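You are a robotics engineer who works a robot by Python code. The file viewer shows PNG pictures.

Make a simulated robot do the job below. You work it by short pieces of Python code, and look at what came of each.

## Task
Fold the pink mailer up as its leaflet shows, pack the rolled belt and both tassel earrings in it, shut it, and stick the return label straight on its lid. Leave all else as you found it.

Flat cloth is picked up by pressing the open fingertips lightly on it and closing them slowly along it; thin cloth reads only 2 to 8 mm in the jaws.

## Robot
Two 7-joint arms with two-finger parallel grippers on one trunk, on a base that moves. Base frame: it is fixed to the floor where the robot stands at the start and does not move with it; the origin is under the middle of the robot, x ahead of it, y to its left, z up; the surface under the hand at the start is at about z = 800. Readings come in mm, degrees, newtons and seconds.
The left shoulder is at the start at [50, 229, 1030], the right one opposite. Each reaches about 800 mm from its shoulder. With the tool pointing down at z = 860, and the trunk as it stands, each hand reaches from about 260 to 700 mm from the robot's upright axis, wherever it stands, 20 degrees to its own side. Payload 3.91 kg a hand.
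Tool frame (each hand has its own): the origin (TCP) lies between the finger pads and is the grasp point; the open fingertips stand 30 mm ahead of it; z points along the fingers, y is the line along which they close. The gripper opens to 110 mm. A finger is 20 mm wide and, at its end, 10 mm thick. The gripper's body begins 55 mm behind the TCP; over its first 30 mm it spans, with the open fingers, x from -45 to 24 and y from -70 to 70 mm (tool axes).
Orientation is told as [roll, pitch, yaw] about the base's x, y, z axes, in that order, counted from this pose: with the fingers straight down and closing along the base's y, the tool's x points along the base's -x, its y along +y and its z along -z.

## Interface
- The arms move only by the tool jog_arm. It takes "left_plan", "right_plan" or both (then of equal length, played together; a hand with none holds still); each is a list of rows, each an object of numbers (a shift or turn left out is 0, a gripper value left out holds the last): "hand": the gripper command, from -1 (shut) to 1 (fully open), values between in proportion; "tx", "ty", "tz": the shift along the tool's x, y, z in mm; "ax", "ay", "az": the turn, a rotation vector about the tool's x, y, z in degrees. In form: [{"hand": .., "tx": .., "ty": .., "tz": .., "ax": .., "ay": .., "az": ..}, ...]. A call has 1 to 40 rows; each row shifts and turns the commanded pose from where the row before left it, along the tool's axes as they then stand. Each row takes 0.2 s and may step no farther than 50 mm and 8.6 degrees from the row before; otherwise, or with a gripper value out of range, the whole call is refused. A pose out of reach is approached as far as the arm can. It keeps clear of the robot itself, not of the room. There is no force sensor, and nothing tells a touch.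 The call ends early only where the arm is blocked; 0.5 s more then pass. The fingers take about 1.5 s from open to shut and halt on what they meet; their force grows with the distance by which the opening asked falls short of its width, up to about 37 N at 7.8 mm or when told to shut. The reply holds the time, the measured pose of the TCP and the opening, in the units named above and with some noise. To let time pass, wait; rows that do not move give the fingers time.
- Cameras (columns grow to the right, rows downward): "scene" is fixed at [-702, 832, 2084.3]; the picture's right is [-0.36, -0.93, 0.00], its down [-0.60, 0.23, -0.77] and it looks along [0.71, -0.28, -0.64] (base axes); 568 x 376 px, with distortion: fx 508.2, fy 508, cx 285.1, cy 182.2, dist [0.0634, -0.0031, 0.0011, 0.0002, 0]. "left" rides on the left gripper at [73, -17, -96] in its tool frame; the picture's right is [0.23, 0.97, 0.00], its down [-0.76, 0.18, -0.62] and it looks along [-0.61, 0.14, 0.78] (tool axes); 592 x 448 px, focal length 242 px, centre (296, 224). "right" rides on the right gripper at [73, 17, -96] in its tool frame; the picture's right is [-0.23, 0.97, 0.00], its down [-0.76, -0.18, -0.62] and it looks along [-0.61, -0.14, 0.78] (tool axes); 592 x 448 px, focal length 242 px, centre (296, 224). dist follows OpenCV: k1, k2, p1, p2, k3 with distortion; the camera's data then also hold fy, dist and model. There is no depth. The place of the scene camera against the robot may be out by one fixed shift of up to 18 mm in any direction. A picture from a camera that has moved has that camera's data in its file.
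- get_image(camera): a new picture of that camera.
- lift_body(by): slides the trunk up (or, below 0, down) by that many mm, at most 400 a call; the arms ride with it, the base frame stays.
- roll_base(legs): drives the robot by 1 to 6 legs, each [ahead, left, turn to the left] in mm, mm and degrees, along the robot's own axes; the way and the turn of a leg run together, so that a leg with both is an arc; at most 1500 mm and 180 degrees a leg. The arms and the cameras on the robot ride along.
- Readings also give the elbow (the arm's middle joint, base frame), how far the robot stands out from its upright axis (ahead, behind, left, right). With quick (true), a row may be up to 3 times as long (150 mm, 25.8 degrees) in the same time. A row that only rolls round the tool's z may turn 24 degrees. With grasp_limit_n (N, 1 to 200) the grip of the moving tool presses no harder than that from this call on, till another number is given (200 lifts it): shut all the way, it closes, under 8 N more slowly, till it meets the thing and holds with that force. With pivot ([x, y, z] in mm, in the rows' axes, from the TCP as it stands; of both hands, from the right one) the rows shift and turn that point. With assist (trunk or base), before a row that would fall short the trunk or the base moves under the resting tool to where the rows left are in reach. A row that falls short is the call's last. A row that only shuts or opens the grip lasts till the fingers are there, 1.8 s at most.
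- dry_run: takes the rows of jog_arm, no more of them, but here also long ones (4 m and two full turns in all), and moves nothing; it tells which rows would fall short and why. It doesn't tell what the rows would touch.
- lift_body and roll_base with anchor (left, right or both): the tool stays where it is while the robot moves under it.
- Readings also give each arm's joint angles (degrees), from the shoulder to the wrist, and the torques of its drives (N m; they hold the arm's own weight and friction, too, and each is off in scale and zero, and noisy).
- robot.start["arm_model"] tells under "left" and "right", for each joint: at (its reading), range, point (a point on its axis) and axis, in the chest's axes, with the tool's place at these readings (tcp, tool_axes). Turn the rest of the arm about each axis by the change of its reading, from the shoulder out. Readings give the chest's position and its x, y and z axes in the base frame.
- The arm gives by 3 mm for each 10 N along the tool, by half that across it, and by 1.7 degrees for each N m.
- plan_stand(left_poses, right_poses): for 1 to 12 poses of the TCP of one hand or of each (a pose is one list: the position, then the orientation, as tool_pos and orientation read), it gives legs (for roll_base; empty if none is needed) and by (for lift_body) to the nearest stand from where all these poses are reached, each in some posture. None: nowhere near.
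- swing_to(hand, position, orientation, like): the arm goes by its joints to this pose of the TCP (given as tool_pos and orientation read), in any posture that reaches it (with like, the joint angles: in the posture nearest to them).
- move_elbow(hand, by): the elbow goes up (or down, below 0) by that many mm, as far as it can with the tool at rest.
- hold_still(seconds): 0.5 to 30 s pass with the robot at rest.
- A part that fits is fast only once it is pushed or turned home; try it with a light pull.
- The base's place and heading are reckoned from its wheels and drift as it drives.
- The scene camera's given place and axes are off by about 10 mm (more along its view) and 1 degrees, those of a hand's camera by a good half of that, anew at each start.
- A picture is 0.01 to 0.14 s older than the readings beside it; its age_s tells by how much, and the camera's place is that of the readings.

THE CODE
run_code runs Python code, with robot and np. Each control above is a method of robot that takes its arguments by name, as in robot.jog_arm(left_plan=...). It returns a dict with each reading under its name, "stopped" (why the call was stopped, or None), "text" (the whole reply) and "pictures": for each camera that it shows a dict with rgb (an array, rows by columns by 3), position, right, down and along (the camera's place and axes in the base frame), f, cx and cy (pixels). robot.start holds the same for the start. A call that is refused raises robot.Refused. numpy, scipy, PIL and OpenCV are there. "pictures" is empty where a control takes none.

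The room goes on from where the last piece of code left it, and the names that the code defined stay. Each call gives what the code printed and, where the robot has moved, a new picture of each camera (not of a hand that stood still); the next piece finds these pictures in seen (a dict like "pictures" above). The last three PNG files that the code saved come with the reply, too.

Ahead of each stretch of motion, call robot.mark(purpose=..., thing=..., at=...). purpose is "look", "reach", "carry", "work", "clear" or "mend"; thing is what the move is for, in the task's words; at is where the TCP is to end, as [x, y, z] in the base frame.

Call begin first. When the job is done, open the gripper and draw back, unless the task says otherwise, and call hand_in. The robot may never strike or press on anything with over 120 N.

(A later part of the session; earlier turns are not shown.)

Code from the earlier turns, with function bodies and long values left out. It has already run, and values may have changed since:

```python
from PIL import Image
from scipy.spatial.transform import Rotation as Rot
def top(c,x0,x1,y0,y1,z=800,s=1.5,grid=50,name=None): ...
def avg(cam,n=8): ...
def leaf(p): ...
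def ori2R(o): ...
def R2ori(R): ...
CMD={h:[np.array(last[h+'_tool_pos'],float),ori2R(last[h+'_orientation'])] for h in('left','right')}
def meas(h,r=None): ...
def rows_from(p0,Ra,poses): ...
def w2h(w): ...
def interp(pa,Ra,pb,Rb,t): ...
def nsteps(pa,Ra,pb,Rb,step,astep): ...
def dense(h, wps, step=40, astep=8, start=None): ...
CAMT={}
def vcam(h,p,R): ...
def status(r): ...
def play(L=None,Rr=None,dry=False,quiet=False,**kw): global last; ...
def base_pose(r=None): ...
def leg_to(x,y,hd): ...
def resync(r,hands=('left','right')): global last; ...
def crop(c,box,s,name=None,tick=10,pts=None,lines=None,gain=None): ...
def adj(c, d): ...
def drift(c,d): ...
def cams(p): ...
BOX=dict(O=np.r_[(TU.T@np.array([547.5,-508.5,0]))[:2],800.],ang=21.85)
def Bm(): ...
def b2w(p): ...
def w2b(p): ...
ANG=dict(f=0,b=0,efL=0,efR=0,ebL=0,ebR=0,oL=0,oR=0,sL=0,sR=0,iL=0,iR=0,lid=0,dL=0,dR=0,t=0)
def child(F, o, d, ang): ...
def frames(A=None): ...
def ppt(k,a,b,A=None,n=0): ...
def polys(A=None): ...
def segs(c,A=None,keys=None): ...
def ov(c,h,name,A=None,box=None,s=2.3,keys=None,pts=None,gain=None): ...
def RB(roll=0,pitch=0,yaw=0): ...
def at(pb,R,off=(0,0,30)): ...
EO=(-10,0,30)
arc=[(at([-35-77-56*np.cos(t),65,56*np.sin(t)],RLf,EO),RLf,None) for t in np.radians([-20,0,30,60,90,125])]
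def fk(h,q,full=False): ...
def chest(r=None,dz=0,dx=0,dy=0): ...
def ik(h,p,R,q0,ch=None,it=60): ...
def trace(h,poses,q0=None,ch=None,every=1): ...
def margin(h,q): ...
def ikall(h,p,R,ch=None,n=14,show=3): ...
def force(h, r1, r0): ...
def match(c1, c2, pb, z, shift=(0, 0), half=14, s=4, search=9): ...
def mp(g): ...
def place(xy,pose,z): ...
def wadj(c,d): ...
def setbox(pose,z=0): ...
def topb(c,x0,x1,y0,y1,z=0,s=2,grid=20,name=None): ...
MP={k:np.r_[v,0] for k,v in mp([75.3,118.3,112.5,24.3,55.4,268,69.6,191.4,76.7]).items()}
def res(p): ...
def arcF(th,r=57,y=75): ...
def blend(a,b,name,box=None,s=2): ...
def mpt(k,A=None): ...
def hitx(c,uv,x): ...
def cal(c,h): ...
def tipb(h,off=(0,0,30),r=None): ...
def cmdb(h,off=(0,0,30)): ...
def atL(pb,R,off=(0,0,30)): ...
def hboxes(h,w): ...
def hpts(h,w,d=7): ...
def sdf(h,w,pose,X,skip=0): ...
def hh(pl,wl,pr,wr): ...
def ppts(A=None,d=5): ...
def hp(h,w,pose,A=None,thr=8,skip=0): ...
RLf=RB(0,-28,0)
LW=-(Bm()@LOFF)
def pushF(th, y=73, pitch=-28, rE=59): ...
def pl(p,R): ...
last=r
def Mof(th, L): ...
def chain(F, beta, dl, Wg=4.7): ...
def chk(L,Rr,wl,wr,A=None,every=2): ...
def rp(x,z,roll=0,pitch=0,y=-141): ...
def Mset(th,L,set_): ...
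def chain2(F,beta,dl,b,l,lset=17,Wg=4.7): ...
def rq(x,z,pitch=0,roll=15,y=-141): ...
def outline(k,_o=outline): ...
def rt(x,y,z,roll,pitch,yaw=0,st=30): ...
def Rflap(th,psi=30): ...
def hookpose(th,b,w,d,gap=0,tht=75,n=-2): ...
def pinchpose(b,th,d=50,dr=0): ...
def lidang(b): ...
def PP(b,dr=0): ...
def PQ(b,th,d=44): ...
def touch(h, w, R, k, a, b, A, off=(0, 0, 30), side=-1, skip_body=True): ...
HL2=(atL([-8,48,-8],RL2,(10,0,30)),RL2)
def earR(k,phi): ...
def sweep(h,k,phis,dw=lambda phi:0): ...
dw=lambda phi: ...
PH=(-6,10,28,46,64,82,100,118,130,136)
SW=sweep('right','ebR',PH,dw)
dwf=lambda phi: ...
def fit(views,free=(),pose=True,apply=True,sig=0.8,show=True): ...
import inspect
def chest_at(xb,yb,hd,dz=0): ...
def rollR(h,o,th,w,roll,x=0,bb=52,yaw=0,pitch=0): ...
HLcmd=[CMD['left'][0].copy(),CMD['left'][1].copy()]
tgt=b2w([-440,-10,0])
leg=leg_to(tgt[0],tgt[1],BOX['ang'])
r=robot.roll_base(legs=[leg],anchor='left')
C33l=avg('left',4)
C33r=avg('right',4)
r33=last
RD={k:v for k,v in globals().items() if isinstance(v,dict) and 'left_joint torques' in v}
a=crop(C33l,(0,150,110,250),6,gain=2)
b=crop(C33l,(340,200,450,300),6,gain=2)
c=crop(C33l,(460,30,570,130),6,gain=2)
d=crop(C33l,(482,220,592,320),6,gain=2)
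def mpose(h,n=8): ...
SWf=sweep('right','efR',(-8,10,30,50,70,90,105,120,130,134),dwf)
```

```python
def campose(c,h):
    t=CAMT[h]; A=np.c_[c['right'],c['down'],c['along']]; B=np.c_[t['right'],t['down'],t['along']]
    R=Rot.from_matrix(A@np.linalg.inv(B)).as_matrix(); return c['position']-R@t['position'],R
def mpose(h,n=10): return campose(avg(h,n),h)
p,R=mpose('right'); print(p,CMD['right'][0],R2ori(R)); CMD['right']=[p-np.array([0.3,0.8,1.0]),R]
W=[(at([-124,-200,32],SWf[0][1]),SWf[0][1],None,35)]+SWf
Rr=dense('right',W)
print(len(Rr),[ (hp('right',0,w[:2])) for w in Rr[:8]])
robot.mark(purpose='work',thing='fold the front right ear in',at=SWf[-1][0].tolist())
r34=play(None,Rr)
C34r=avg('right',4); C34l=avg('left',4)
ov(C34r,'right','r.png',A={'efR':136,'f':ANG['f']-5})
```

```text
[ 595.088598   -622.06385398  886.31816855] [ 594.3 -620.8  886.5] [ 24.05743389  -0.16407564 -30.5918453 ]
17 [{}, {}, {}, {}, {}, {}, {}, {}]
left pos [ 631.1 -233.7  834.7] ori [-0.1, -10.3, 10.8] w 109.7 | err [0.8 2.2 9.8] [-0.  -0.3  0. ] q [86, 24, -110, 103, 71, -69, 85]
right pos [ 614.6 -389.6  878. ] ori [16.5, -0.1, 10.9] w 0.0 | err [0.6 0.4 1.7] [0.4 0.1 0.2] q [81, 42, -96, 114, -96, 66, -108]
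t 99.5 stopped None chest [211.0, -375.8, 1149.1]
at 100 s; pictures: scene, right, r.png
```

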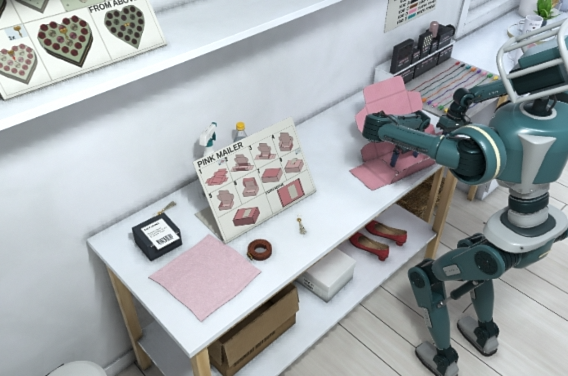

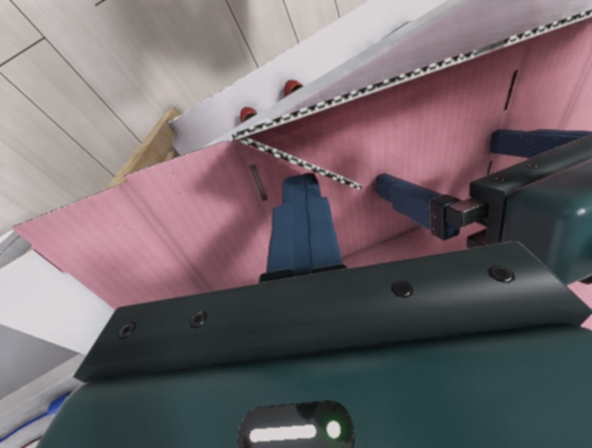

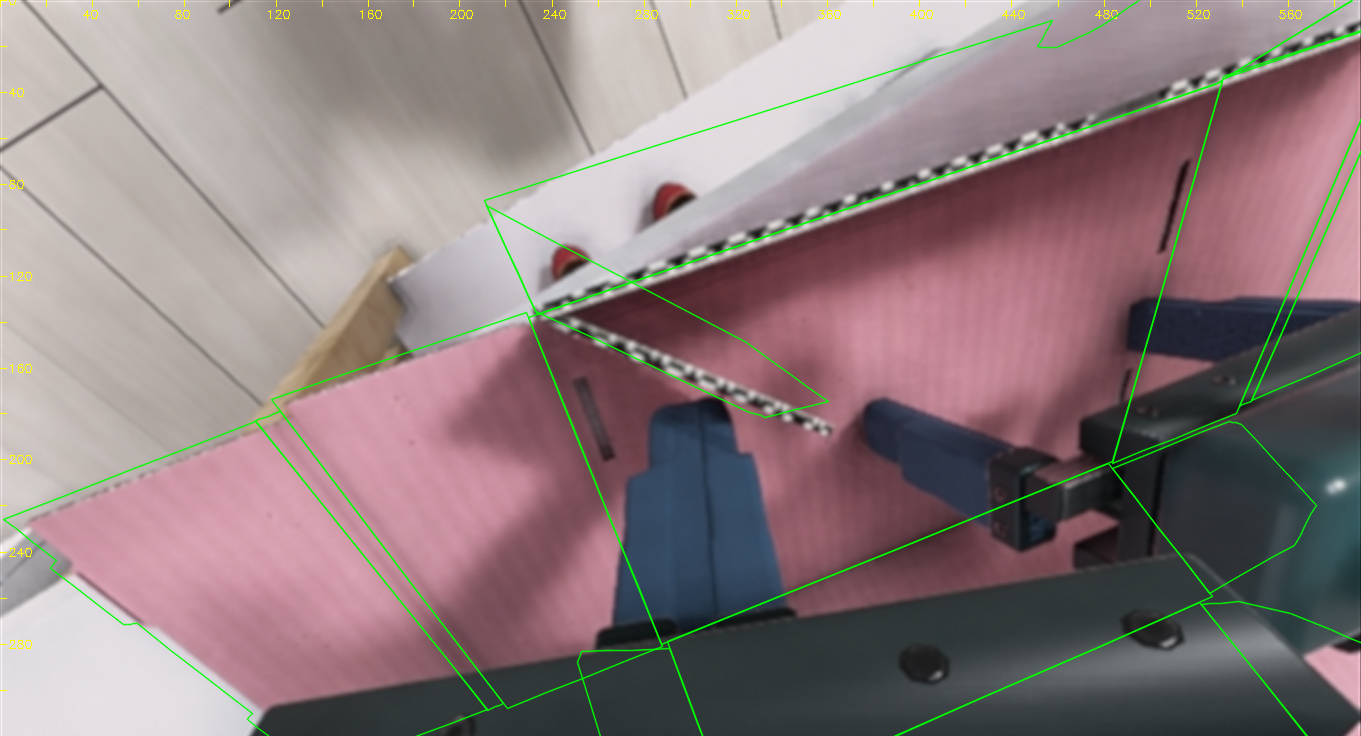

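```python
ANG['efR']=134; ANG['f']=70
fit([(C34r,'right',{('f',-115.7,72,-1):(233,135.5),('f',-11,72,-1):(474,53),('f',11,72,-1):(508,41),('efR',54.2,72,-1):(362,188),'sRF1':(252.5,165),'sRF2':(264.5,200),'sLF1':(516,69.5),'sLF2':(505,110),'riF':(12,228)})],free=('f','efR'),apply=False)
print(force('right',r34,r33))
crop(C34r,(0,120,300,320),4,'r.png',gain=1.5)
```

```text
pose [2.  2.2 0.4] +- [1.2 1.2 0.1] {'f': '74.3+-0.3', 'efR': '141.4+-0.5'} cam [[-0.0, -0.0, 0.7]]
res [ -0.   -0.    0.6   0.7  -0.5 -12.3   2.7  -0.6  -1.    2.6   0.5  -0.5  -0.3   1.4   0.1   0.6  -0.    0.6  -0.1  -1.2   0.4   0.    0.    0.    0.1   0.1]
(array([ 1.1,  0.6, 11.7]), array([ 7.74, -2.46,  0.99,  0.25,  0.01,  0.  ,  0.03]))
at 100 s; pictures: r.png
```

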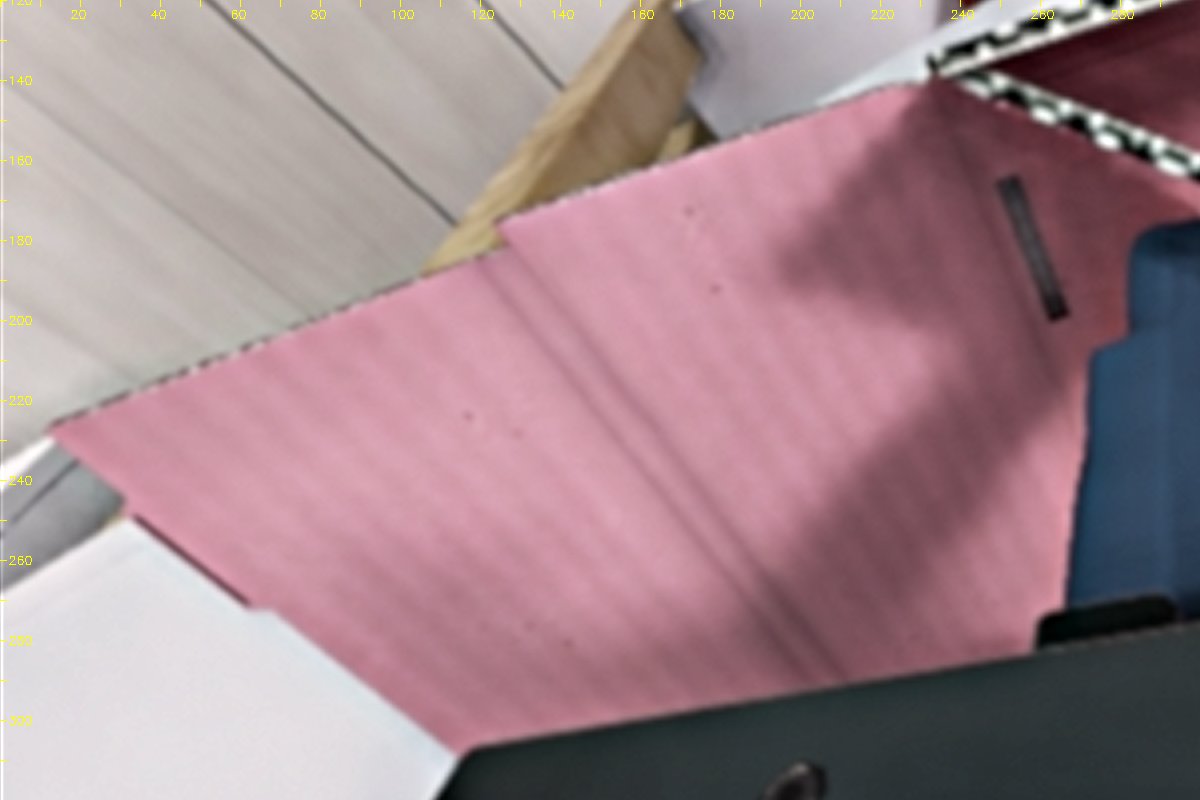

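```python
setbox([1,1,0.15]); ANG.update(efR=70,ebR=69,f=66)
print(PH,[w2b(w[0]+w[1]@[0,0,30]).round().tolist() for w in SW])
PHb=(-8,10,30,50,70,90,105,120,130,134)
SWbl=sweep('left','ebL',PHb,dw)
for phi,w in zip(PHb,SWbl):
    A={'ebL':phi,'b':ANG['b']+dw(phi)}
    print(phi,w2b(w[0]+LW+w[1]@[0,0,30]).round(),hp('left',0,w[:2],A))
RHd=RB(0,-10,0); HR=at([-8,-48,-9],RHd,(10,0,30))
print(w2b(HL2[0]+LW+HL2[1]@[10,0,30]) if isinstance(HL2,(tuple,list)) else HL2)
print(hh(SWbl[-1][:2],0,(HR,RHd),110))
Lw=[(atL([0,55,40],RB(0,-10,0)),RB(0,-10,0),110,30),(atL([20,150,75],RB(-15,-5,8)),RB(-15,-5,8),0,35),(atL([75,225,50],RB(-35,0,16)),RB(-35,0,16),0,35),(atL([120,222,28],SWbl[0][1]),SWbl[0][1],0,30)]
Ld=dense('left',Lw)
Rw=[(at([-38,-125,55],RB(16,-3,0)),RB(16,-3,0),0,20),(at([-38,-152,62],RB(16,-5,0)),RB(16,-5,0),0,20),(at([-10,-140,105],RB(8,-8,0)),RB(8,-8,0),0,35),(at([0,-60,90],RHd),RHd,110,30),(at([-8,-48,25],RHd,(10,0,30)),RHd,110,30),(HR,RHd,110,15)]
Rd=dense('right',Rw)
print(len(Ld),len(Rd))
for w in Ld: print(w2b(w[0]+LW+w[1]@[0,0,30]).round(),hp('left',0,w[:2]),hp('left',70,w[:2]))
for w in Rd: print(w2b(w[0]+w[1]@[0,0,30]).round(),hp('right',0,w[:2]),hp('right',110,w[:2]))
chk(Ld,Rd,110,110,every=1)
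q=trace('left',Ld+[w for w in SWbl],every=2)
```

```text
(-6, 10, 28, 46, 64, 82, 100, 118, 130, 136) [[127.0, -169.0, 15.0], [107.0, -175.0, 26.0], [84.0, -173.0, 35.0], [66.0, -165.0, 40.0], [52.0, -152.0, 44.0], [45.0, -136.0, 48.0], [44.0, -118.0, 50.0], [47.0, -101.0, 49.0], [53.0, -90.0, 47.0], [56.0, -85.0, 46.0]]
-8 [131. 168.  14.] {'ebL': (1.1, 3), 'table': np.float64(8.4)}
10 [107. 175.  26.] {'ebL': (1.1, 3)}
30 [ 82. 172.  35.] {'ebL': (1.1, 3)}
50 [ 63. 162.  41.] {'ebL': (1.1, 3)}
70 [ 49. 146.  46.] {'ebL': (1.1, 2)}
90 [ 44. 129.  50.] {'ebL': (1.0, 2)}
105 [ 45. 112.  50.] {'ebL': (1.1, 2)}
120 [48. 99. 49.] {'ebL': (1.1, 2)}
130 [53. 90. 47.] {'ebL': (1.1, 2)}
134 [55. 87. 46.] {'ebL': (1.1, 2)}
[-7.9478782  48.03482978 -8.        ]
(49.8, 5)
11 15
[ 1. 52. 17.] {} {}
[ 0. 55. 40.] {} {}
[ 5. 79. 49.] {} {}
[ 10. 102.  57.] {} {}
[ 15. 126.  66.] {} {}
[ 20. 150.  75.] {} {}
[ 38. 175.  66.] {} {}
[ 57. 200.  58.] {} {}
[ 75. 225.  50.] {} {}
[ 97. 223.  39.] {} {}
[120. 222.  28.] {} {'table': np.float64(-1.0)}
[ -43. -107.   50.] {'efR': (4.9, 3)} {}
[ -38. -125.   55.] {'efR': (-3.0, 2)} {}
[ -38. -139.   58.] {'efR': (-4.8, 0)} {}
[ -38. -152.   62.] {'efR': (1.3, 0)} {}
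[ -24. -146.   83.] {'efR': (6.5, 0)} {}
[ -10. -140.  105.] {} {}
[  -7. -113.  100.] {} {}
[ -3. -87.  95.] {} {}
[ -0. -60.  90.] {} {}
[  1. -56.  69.] {} {}
[  1. -52.  48.] {} {}
[  2. -48.  27.] {} {}
[  2. -48.  15.] {} {}
[  2. -48.   4.] {'base': (3.7, 0), 'table': np.float64(4.3)} {'base': (3.7, 0), 'oR': (6.4, 2), 'table': np.float64(4.3)}
[  2. -48.  -7.] {'base': (-4.6, 0), 'table': np.float64(-7.0)} {'base': (-4.6, 0), 'oR': (5.4, 2), 'table': np.float64(-7.0)}
hh [31.2, 50.3, 89.9, 130.1, 147.1, 164.8, 166.9, 172.1, 180.4, 188.3, 199.2, 196.4, 196.5, 194.8, 193.8]
0 [  81   26 -101  104   69  -76   82] err 0.0 elbow [-107.  339.  299.]
2 [ 83  34 -97 108  73 -76  79] err 0.0 elbow [-124.  376.  310.]
4 [ 81  46 -92 109  79 -72  70] err 0.0 elbow [-162.  429.  311.]
6 [ 76  56 -87 104  90 -64  56] err 0.0 elbow [-203.  465.  302.]
8 [ 64  59 -75  89 105 -59  35] err 0.0 elbow [-229.  476.  272.]
10 [ 52  50 -58  74 106 -62  28] err 0.0 elbow [-214.  446.  224.]
12 [ 52  48 -61  82  99 -58  38] err 0.0 elbow [-210.  440.  219.]
14 [ 55  53 -65  97  88 -60  55] err 0.0 elbow [-221.  458.  237.]
16 [ 59  49 -69 104  78 -66  69] err 0.0 elbow [-199.  442.  242.]
18 [ 64  42 -73 102  72 -72  76] err 0.0 elbow [-168.  412.  243.]
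20 [ 66  38 -75  99  71 -74  78] err 0.0 elbow [-154.  395.  246.]
at 100 s; pictures: none, as the robot has not moved
```

```python
Lw[-1]=(atL([112,222,32],SWbl[0][1]),SWbl[0][1],0,30)
Ld=[(CMD['left'][0],CMD['left'][1],None)]*4+dense('left',Lw)
chk(Ld,Rd,110,110,every=1)
robot.mark(purpose='reach',thing='left back ear of the mailer, the right hand holds the base',at=Ld[-1][0].tolist())
r35=play(Ld,Rd)
C35l=avg('left',6); C35r=avg('right',6)
print(campose(C35l,'left')[0]-CMD['left'][0],np.degrees(Rot.from_matrix(campose(C35l,'left')[1]@CMD['left'][1].T).as_rotvec()))
print(tipb('right',(10,0,30)),r35['right_joint torques'])
ov(C35l,'left','l.png'); ov(C35r,'right','r.png')
```

```text
hh [26.7, 42.1, 55.5, 69.1, 65.0, 61.7, 61.4, 58.9, 55.4, 74.4, 102.1, 133.5, 169.8, 179.8, 189.7]
left pos [699.8 -25.7 863.3] ori [-43.1, 1.6, 30.6] w 0.0 | err [-1.1 -0.3  7.8] [ 0.1 -0.4 -0.3] q [72, 55, -90, 77, 125, -50, 23]
right pos [ 647.4 -332.7  834.5] ori [0.0, -10.4, 10.8] w 110.0 | err [-1.5 -0.   8.8] [ 0.1 -0.4 -0.1] q [82, 21, -104, 100, -112, 73, -96]
t 103.0 stopped None chest [209.5, -376.6, 1151.5]
[-0.43688518  0.78781601  6.68313525] [ 0.15804806 -0.40757458  0.02252528]
[ -9.27456724 -47.72424735  -0.19792607] [8.84, -1.01, 1.88, 0.03, 0.04, -0.76, -0.02]
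at 103 s; pictures: scene, right, left, l.png, r.png
```

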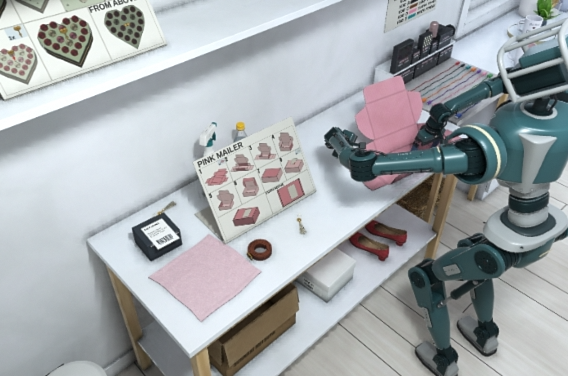

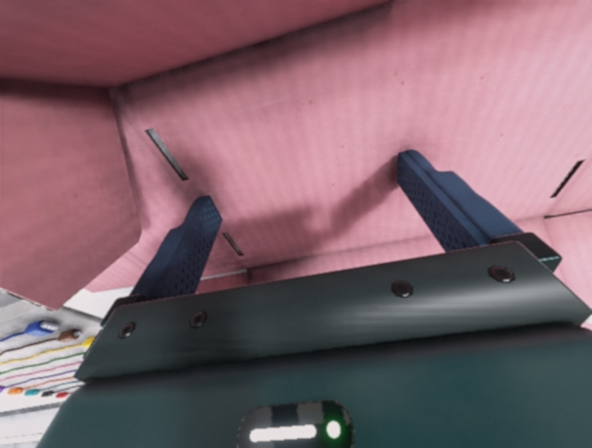

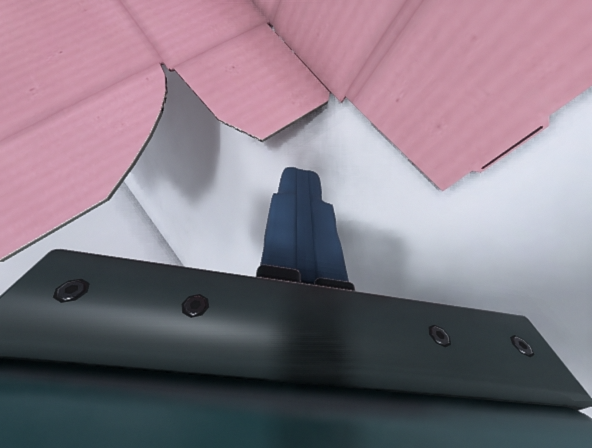

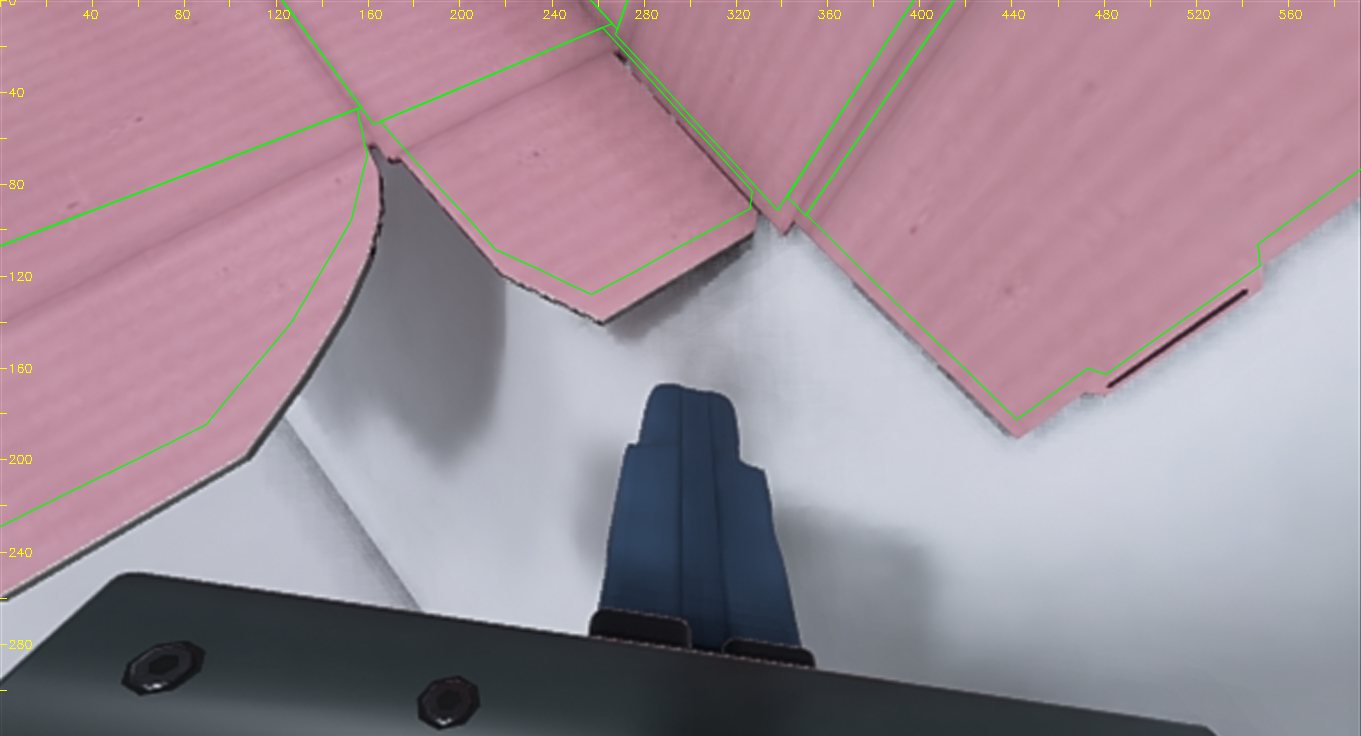

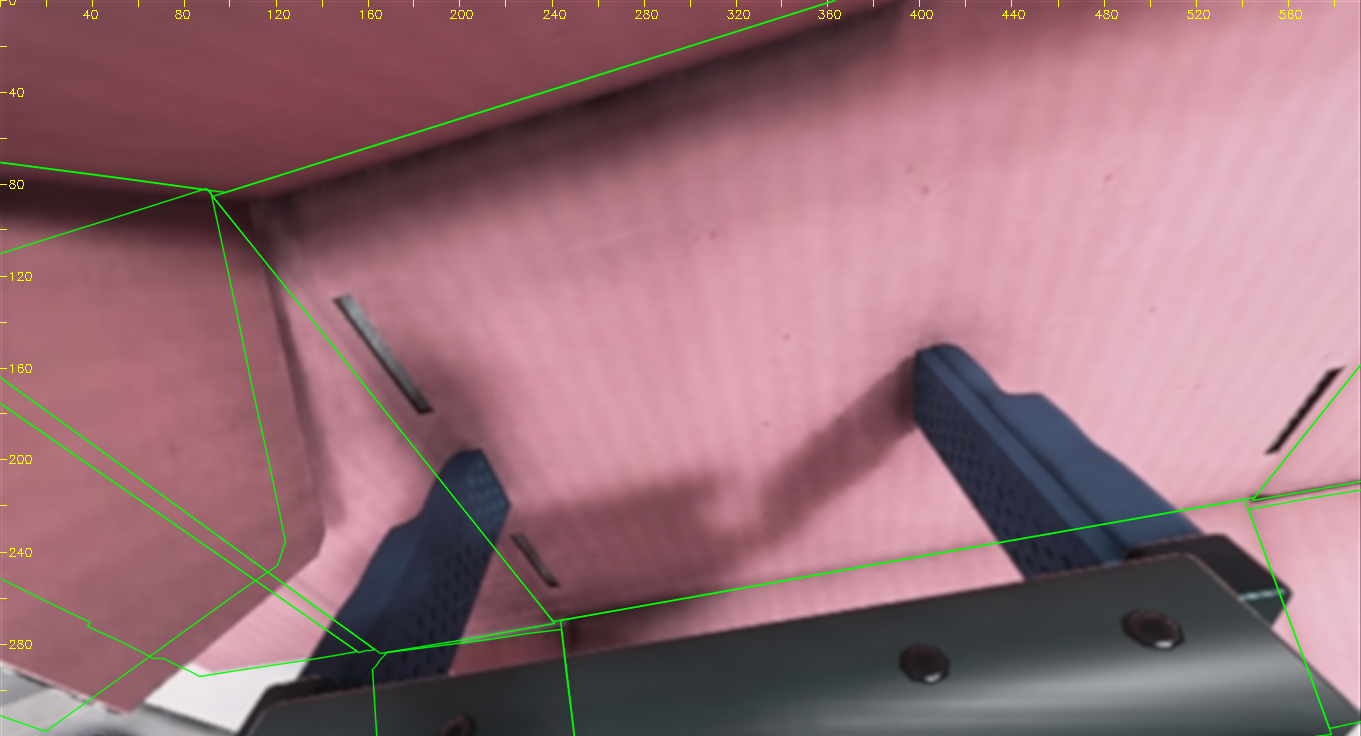

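```python
p,R=mpose('left',10); CMD['left']=[p-np.array([0,0.3,0.8]),R]
fit([(C35r,'right',{'sRF1':(149,129.5),'sRF2':(184.5,179),'sRB1':(224.5,233),'sRB2':(240.5,254.5),'sLB1':(580,160.5),'sLB2':(553,196.5),('efR',7,72,0):(139,242),('efR',54.2,72,0):(57,309)}),
     (C35l,'left',{'liB':(442,190),('oL',76.7,73):(341,102),('ebL',54.2,72):(262,140),('ebL',66,49):(218,119.5),('ebL',7,72):(327,102),('b',115.7,71.7):(170,69.5),('dL',65,63.5):(107,199)})],free=('b','ebL','efR','f'))
ov(C35l,'left','l.png'); ov(C35r,'right','r.png'); print(BOX,tipb('right',(10,0,30)),tipb('left'))
```

```text
pose [2.9 2.8 0.2] +- [1.2 1.1 0.2] {'b': '56.5+-0.5', 'ebL': '-0.1+-0.7', 'efR': '72.1+-0.7', 'f': '68.6+-0.6'} cam [[0.9, 0.5, 2.2], [-0.9, -0.5, 1.6]]
res [ 0.7  0.6  1.8 -0.3 -1.1  1.8  0.3 -0.2 -1.7  1.3  0.8  0.2 -1.6 -2.1  0.8 -0.7 -0.1  0.3  4.  -0.7 -0.6  1.4 -0.2  0.6 -1.3 -1.6 -0.8  0.4  4.   2.7  1.3
 -2.1  0.1 -0.4 -0.4 -0.1  0.1  0.1  0.  -0.  -0.   0.   0. ]
{'O': array([ 645.47522496, -281.6274261 ,  803.38559049]), 'ang': np.float64(11.023728131490685)} [-12.29671538 -50.48097394  -0.19792607] [108.62631227 218.80018112  39.81808159]
at 103 s; pictures: l.png, r.png
```

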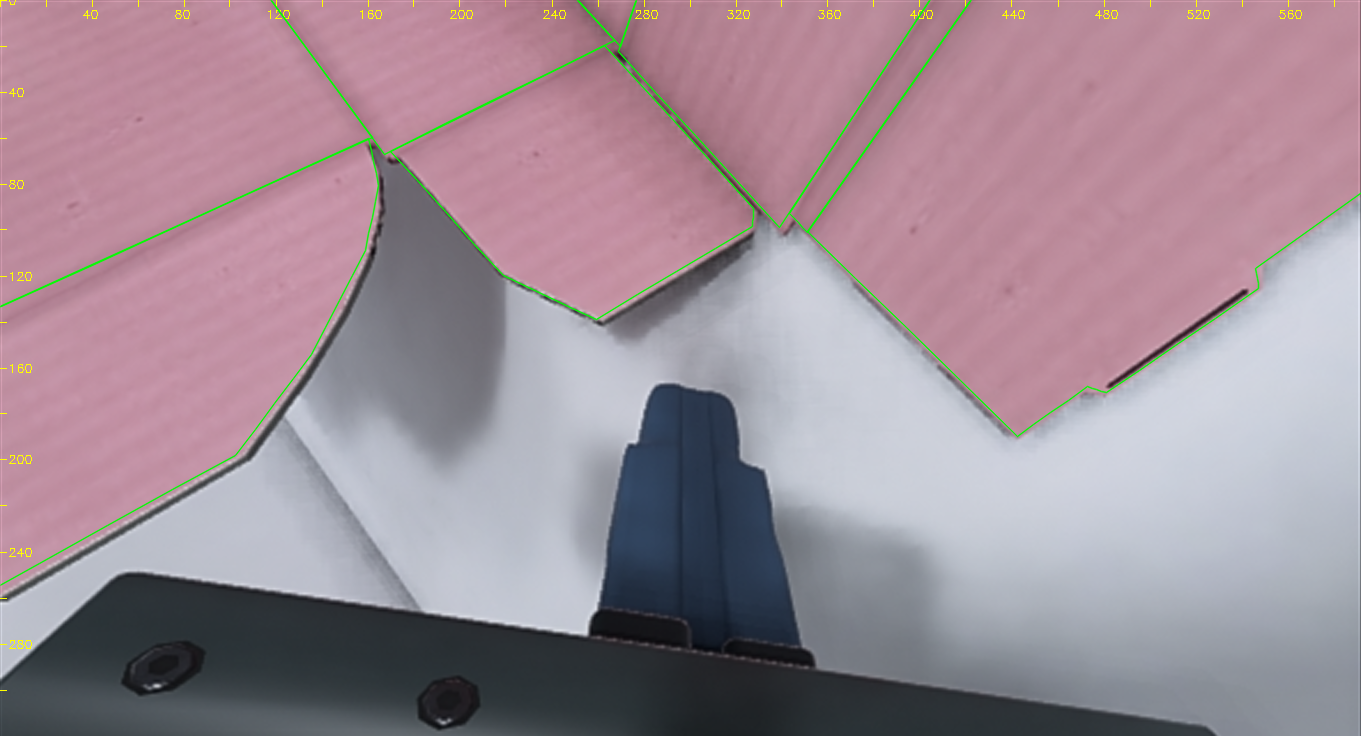

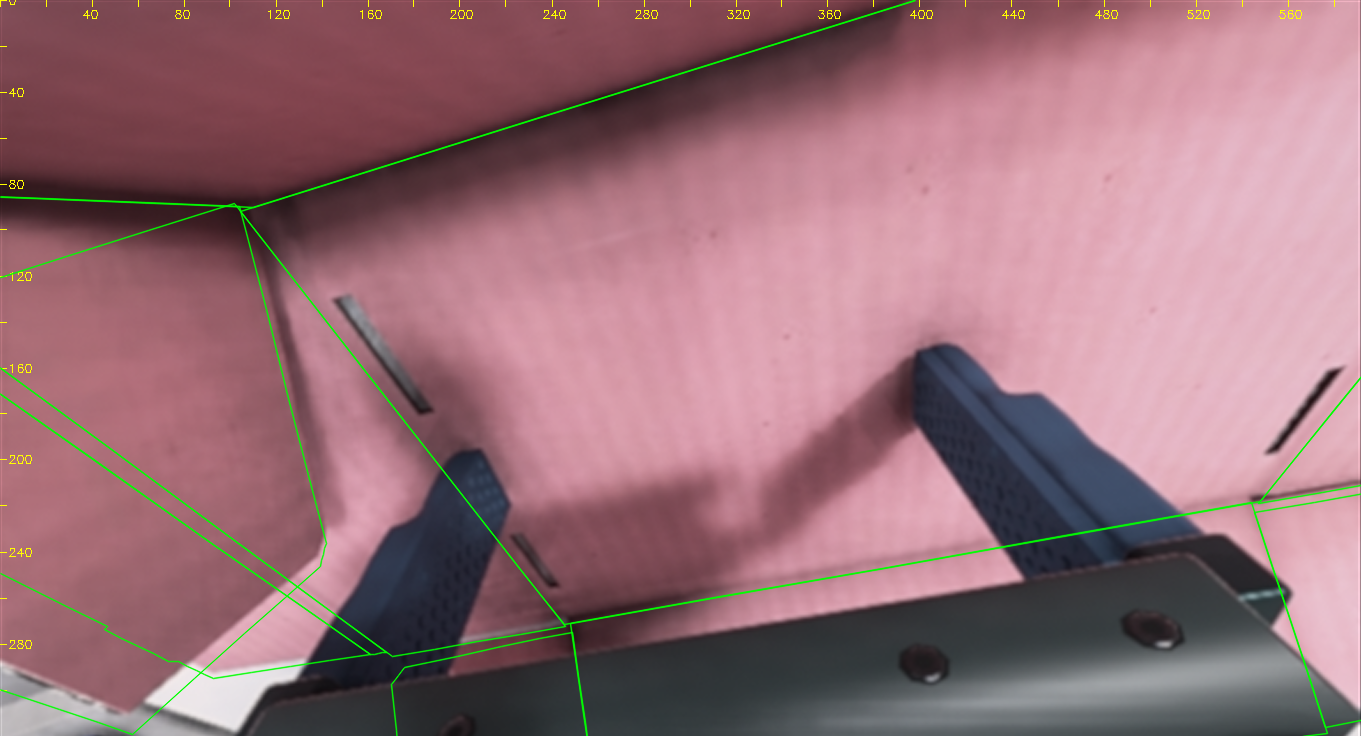

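```python
ANG.update(b=57,ebL=0,f=68,efR=72)
PHb=(-6,10,30,50,70,90,105,120,129,133)
dwb=lambda phi:np.interp(phi,[0,35,70,100,135],[0,8,6,2,-2])
SWbl=sweep('left','ebL',PHb,dwb)
W=[(atL([136,200,22],SWbl[0][1]),SWbl[0][1],None,25)]+SWbl
Ld=dense('left',W)
for w in Ld[:6]: print(w2b(w[0]+LW+w[1]@[0,0,30]).round(),hp('left',0,w[:2]))
print(hh(Ld[-1][:2],0,meas('right'),110))
robot.mark(purpose='work',thing='fold the left back ear in',at=Ld[-1][0].tolist())
r36=play(Ld,None)
C36l=avg('left',4); C36r=avg('right',4)
ov(C36l,'left','l.png',A={'ebL':135,'b':57}); ov(C36r,'right','r.png',A={'ebL':135,'b':57})
```

```text
[123. 210.  30.] {}
[136. 200.  22.] {}
[133. 184.  17.] {}
[129. 169.  13.] {'ebL': (7.0, 3), 'table': np.float64(7.4)}
[109. 175.  25.] {'ebL': (-4.7, 0)}
[ 83. 172.  35.] {'ebL': (4.9, 0)}
(53.7, 5)
left pos [ 673.9 -174.1  880.1] ori [-18.3, -4.0, 30.9] w 0.0 | err [0.6 1.8 3.9] [ 0.1 -0.  -0.1] q [91, 38, -108, 100, 86, -54, 82]
right pos [ 647.5 -332.6  834.5] ori [0.0, -10.4, 10.8] w 110.0 | err [-1.4  0.1  8.8] [ 0.1 -0.4 -0.1] q [82, 21, -104, 100, -112, 74, -96]
t 106.5 stopped None chest [210.0, -376.6, 1149.7]
at 107 s; pictures: scene, left, l.png, r.png
```

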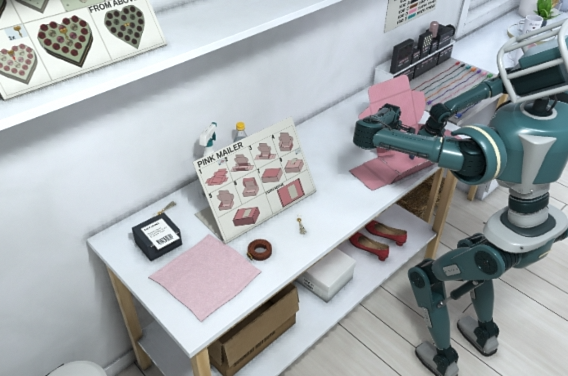

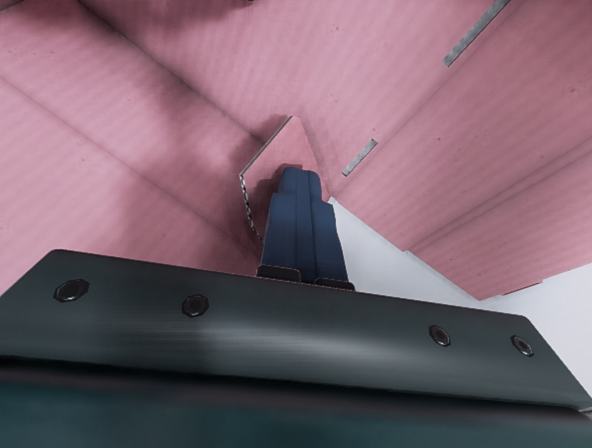

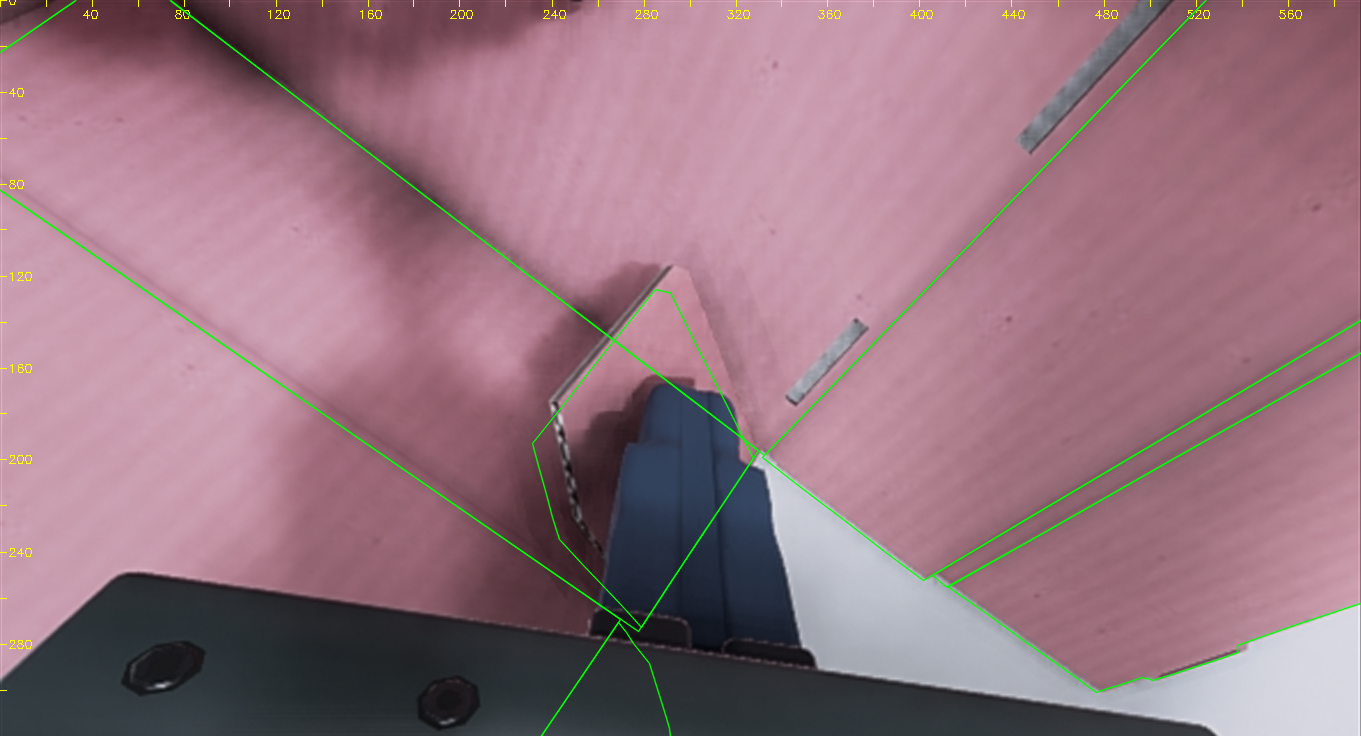

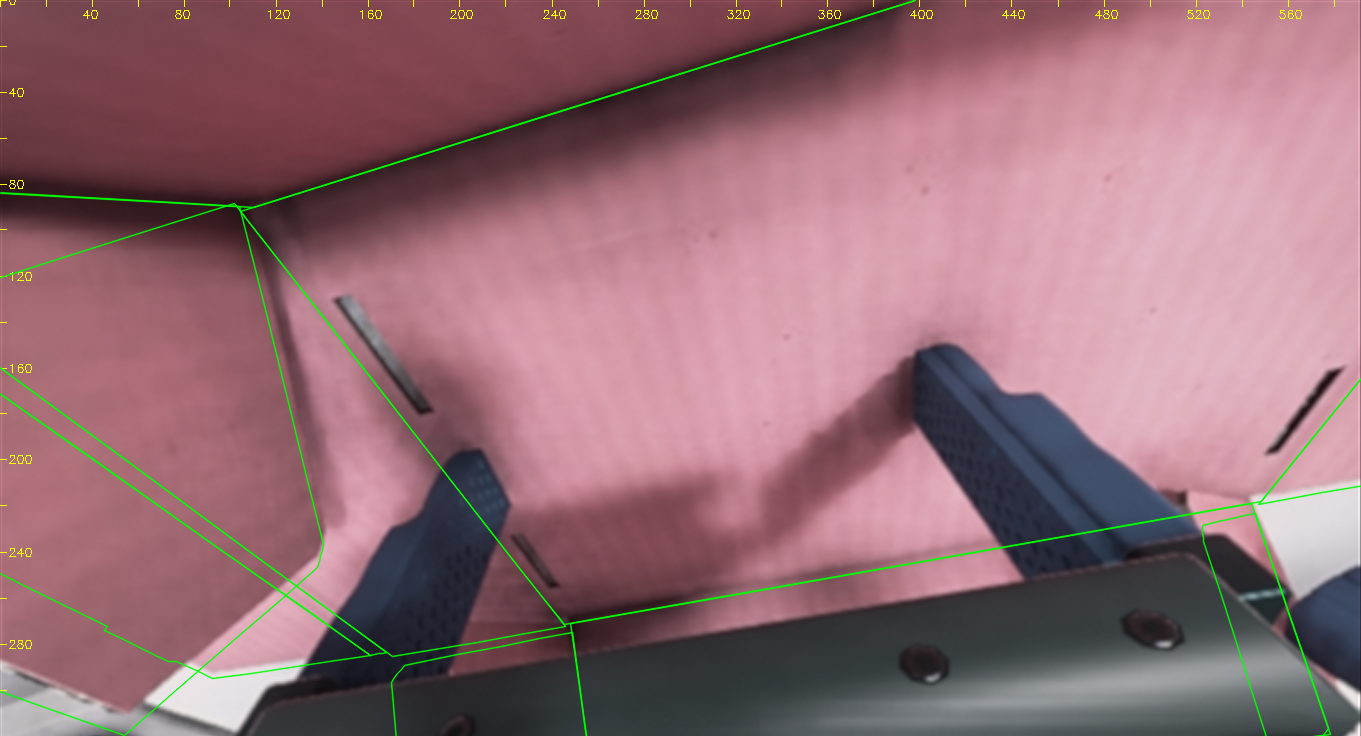

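```python
ANG['ebL']=130
fit([(C36l,'left',{('ebL',54.2,72,-1):(241,175),('ebL',7,72,-2):(293,115.5),('ebL',66,49,-1):(251,225),'sLB1':(374.5,140.5),'sLB2':(343.5,175),'sLF2':(445.5,64),'liB':(479,300.5),('oL',76.7,73):(403,251.5)})],free=('b','ebL'),apply=False)
p,R=mpose('left',10); print(p-CMD['left'][0])
```

```text
pose [-0.5 -0.1  0.3] +- [1.3 1.2 0.2] {'b': '64.8+-0.5', 'ebL': '136.1+-0.6'} cam [[0.0, 0.0, -0.2]]
res [ 0.   0.  -0.2 -0.3  0.8  0.7 -0.5 -0.5 -1.2  0.5  0.4  0.3 -0.2 -0.5  0.2  0.2 -0.2  0.   0.4 -0.  -0.   0.   0.1  0.1]
[-1.02164593  1.44127157  1.93884613]
at 107 s; pictures: none, as the robot has not moved
```

```python
ANG.update(ebL=70,b=58,f=68)
PHf=(-8,10,30,50,70,90,105,120,129,133)
dwf2=lambda phi:np.interp(phi,[0,35,70,100,135],[0,7,4,0,-3])
SWfl=sweep('left','efL',PHf,dwf2)
Rq=RB(-26,-6,8)
W=[(SWbl[6][0],SWbl[6][1],None,15),(SWbl[4][0],SWbl[4][1],None,20),(atL([25,190,46],RB(-28,-3,14)),RB(-28,-3,14),None,30),(atL([-40,211,42],Rq),Rq,None,40),(atL([-105,212,34],SWfl[0][1]),SWfl[0][1],None,35),(atL([-123,192,28],SWfl[0][1]),SWfl[0][1],None,30)]+SWfl
Ld=dense('left',W)
for w in Ld[:16]: print(w2b(w[0]+LW+w[1]@[0,0,30]).round(),hp('left',0,w[:2]))
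print(len(Ld),hh(Ld[-1][:2],0,meas('right'),110)); trace('left',Ld,every=4)
```

```text
[ 48. 100.  48.] {}
[ 44. 113.  49.] {'ebL': (1.4, 1)}
[ 46. 129.  48.] {'ebL': (-4.9, 0)}
[ 49. 146.  46.] {'ebL': (-0.3, 2)}
[ 37. 168.  46.] {}
[ 25. 190.  46.] {}
[ -8. 200.  44.] {}
[-40. 211.  42.] {}
[-72. 212.  38.] {}
[-105.  212.   34.] {}
[-123.  192.   28.] {}
[-113.  170.   28.] {}
[-93. 173.  34.] {'efL': (-5.0, 0)}
[-72. 169.  37.] {'efL': (7.6, 0)}
[-55. 161.  39.] {}
[-42. 146.  41.] {}
21 (58.1, 5)
0 [ 79  44 -93 101  81 -60  78] err 0.0 elbow [-159.  416.  301.]
4 [ 69  58 -83 103  90 -55  57] err 0.0 elbow [-221.  469.  284.]
8 [ 61  78 -83 124  87 -49  43] err 0.0 elbow [-317.  517.  308.]
12 [ 57  75 -81 129  79 -48  48] err 0.0 elbow [-308.  513.  296.]
16 [ 65  55 -79 116  80 -68  58] err 0.0 elbow [-214.  459.  267.]
20 [ 68  45 -82 114  79 -74  67] err 0.0 elbow [-176.  423.  262.]
at 107 s; pictures: none, as the robot has not moved
```

```python
robot.mark(purpose='work',thing='fold the left front ear in',at=Ld[-1][0].tolist())
r37=play(Ld,None)
C37l=avg('left',4); C37r=avg('right',4)
ov(C37l,'left','l.png',A={'efL':138,'f':72}); ov(C37r,'right','r.png',A={'efL':138,'f':72})
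```

```text
left pos [ 583.9 -190.3  877.6] ori [-16.0, -0.3, 10.7] w 0.0 | err [0.9 1.8 5.1] [ 0.2 -0.1 -0.3] q [89, 44, -106, 114, 88, -60, 68]
right pos [ 647.5 -332.6  834.5] ori [0.0, -10.4, 10.8] w 110.0 | err [-1.4  0.1  8.8] [ 0.1 -0.4 -0.1] q [82, 21, -104, 100, -112, 74, -96]
t 111.2 stopped None chest [210.1, -376.6, 1149.4]
at 111 s; pictures: scene, left, l.png, r.png
```

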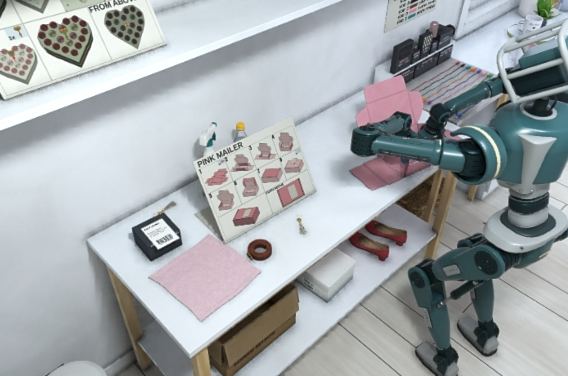

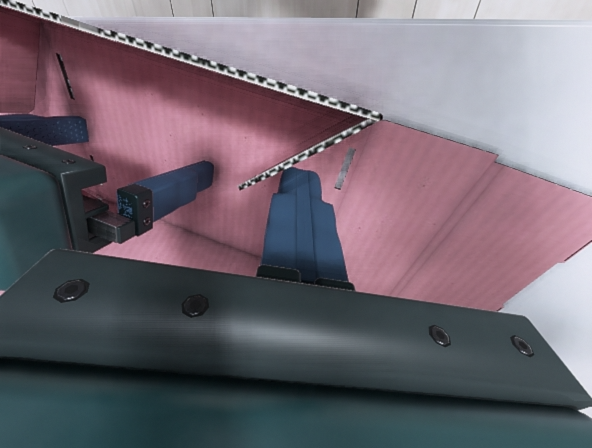

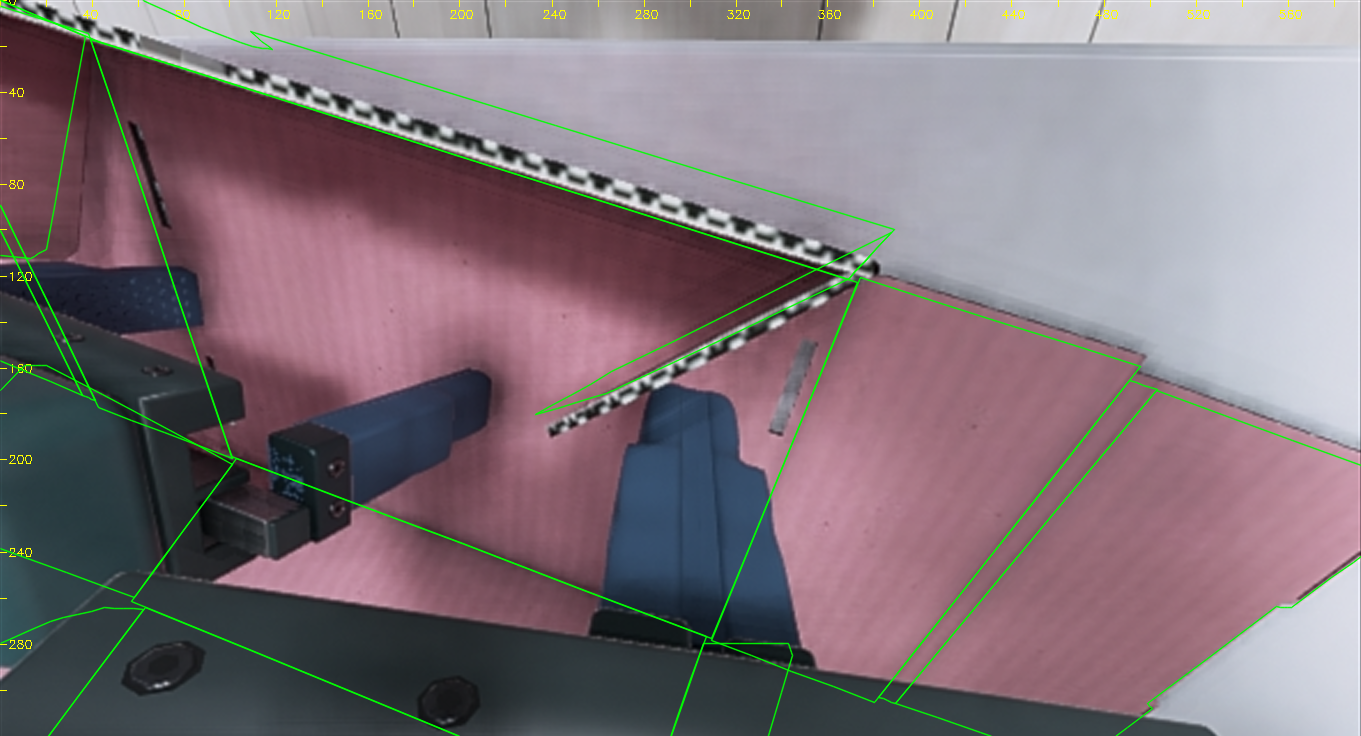

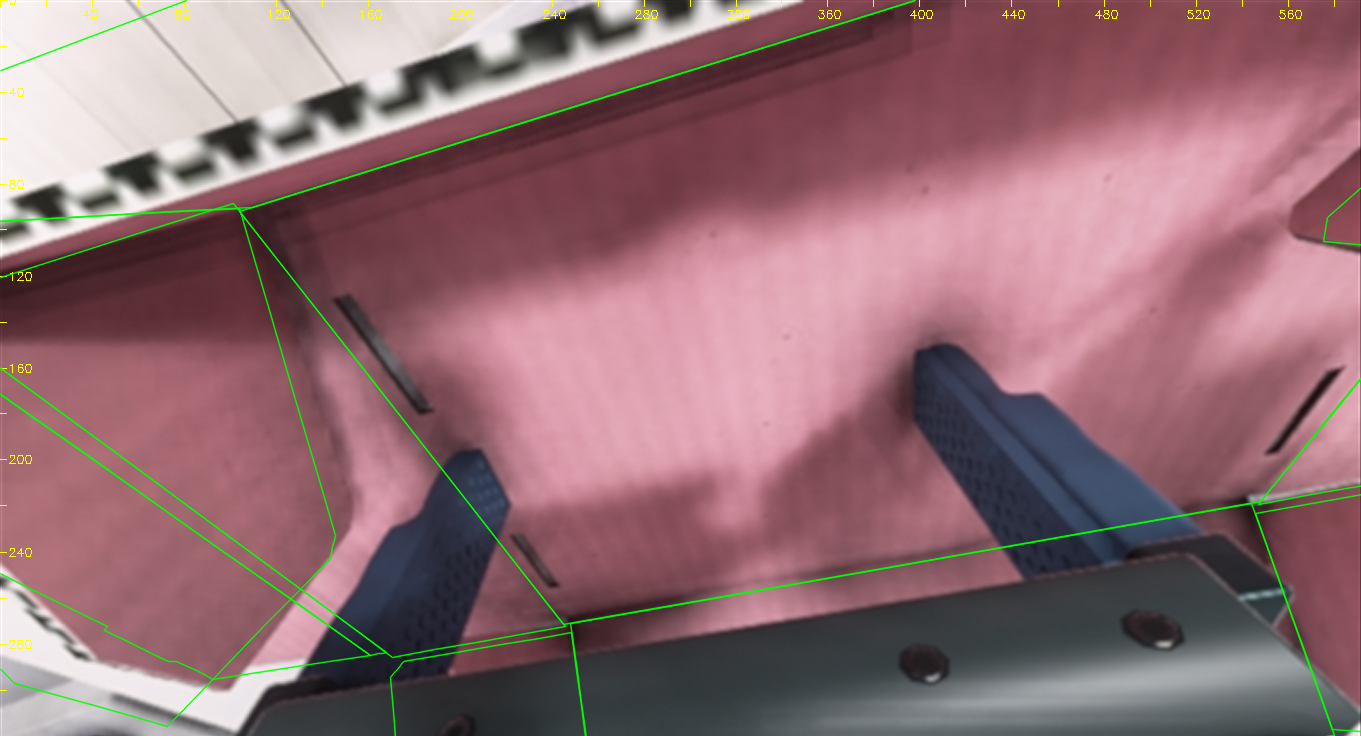

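```python
p,R=mpose('left',12); print(p-CMD['left'][0],np.degrees(Rot.from_matrix(R@CMD['left'][1].T).as_rotvec()))
crop(C35l,(430,90,592,200),8,'a.png')
crop(C37l,(110,140,360,260),5,'b.png')
print(R2ori(RLf) if isinstance(RLf,np.ndarray) else RLf, EO); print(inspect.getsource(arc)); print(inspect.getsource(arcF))
```

```text
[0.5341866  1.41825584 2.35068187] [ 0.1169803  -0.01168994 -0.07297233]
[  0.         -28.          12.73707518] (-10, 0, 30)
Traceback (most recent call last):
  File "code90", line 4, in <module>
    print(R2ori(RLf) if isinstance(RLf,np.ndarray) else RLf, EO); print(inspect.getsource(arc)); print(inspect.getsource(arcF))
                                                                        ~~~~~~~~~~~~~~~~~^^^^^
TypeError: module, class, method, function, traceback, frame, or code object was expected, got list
at 111 s; pictures: a.png, b.png
```

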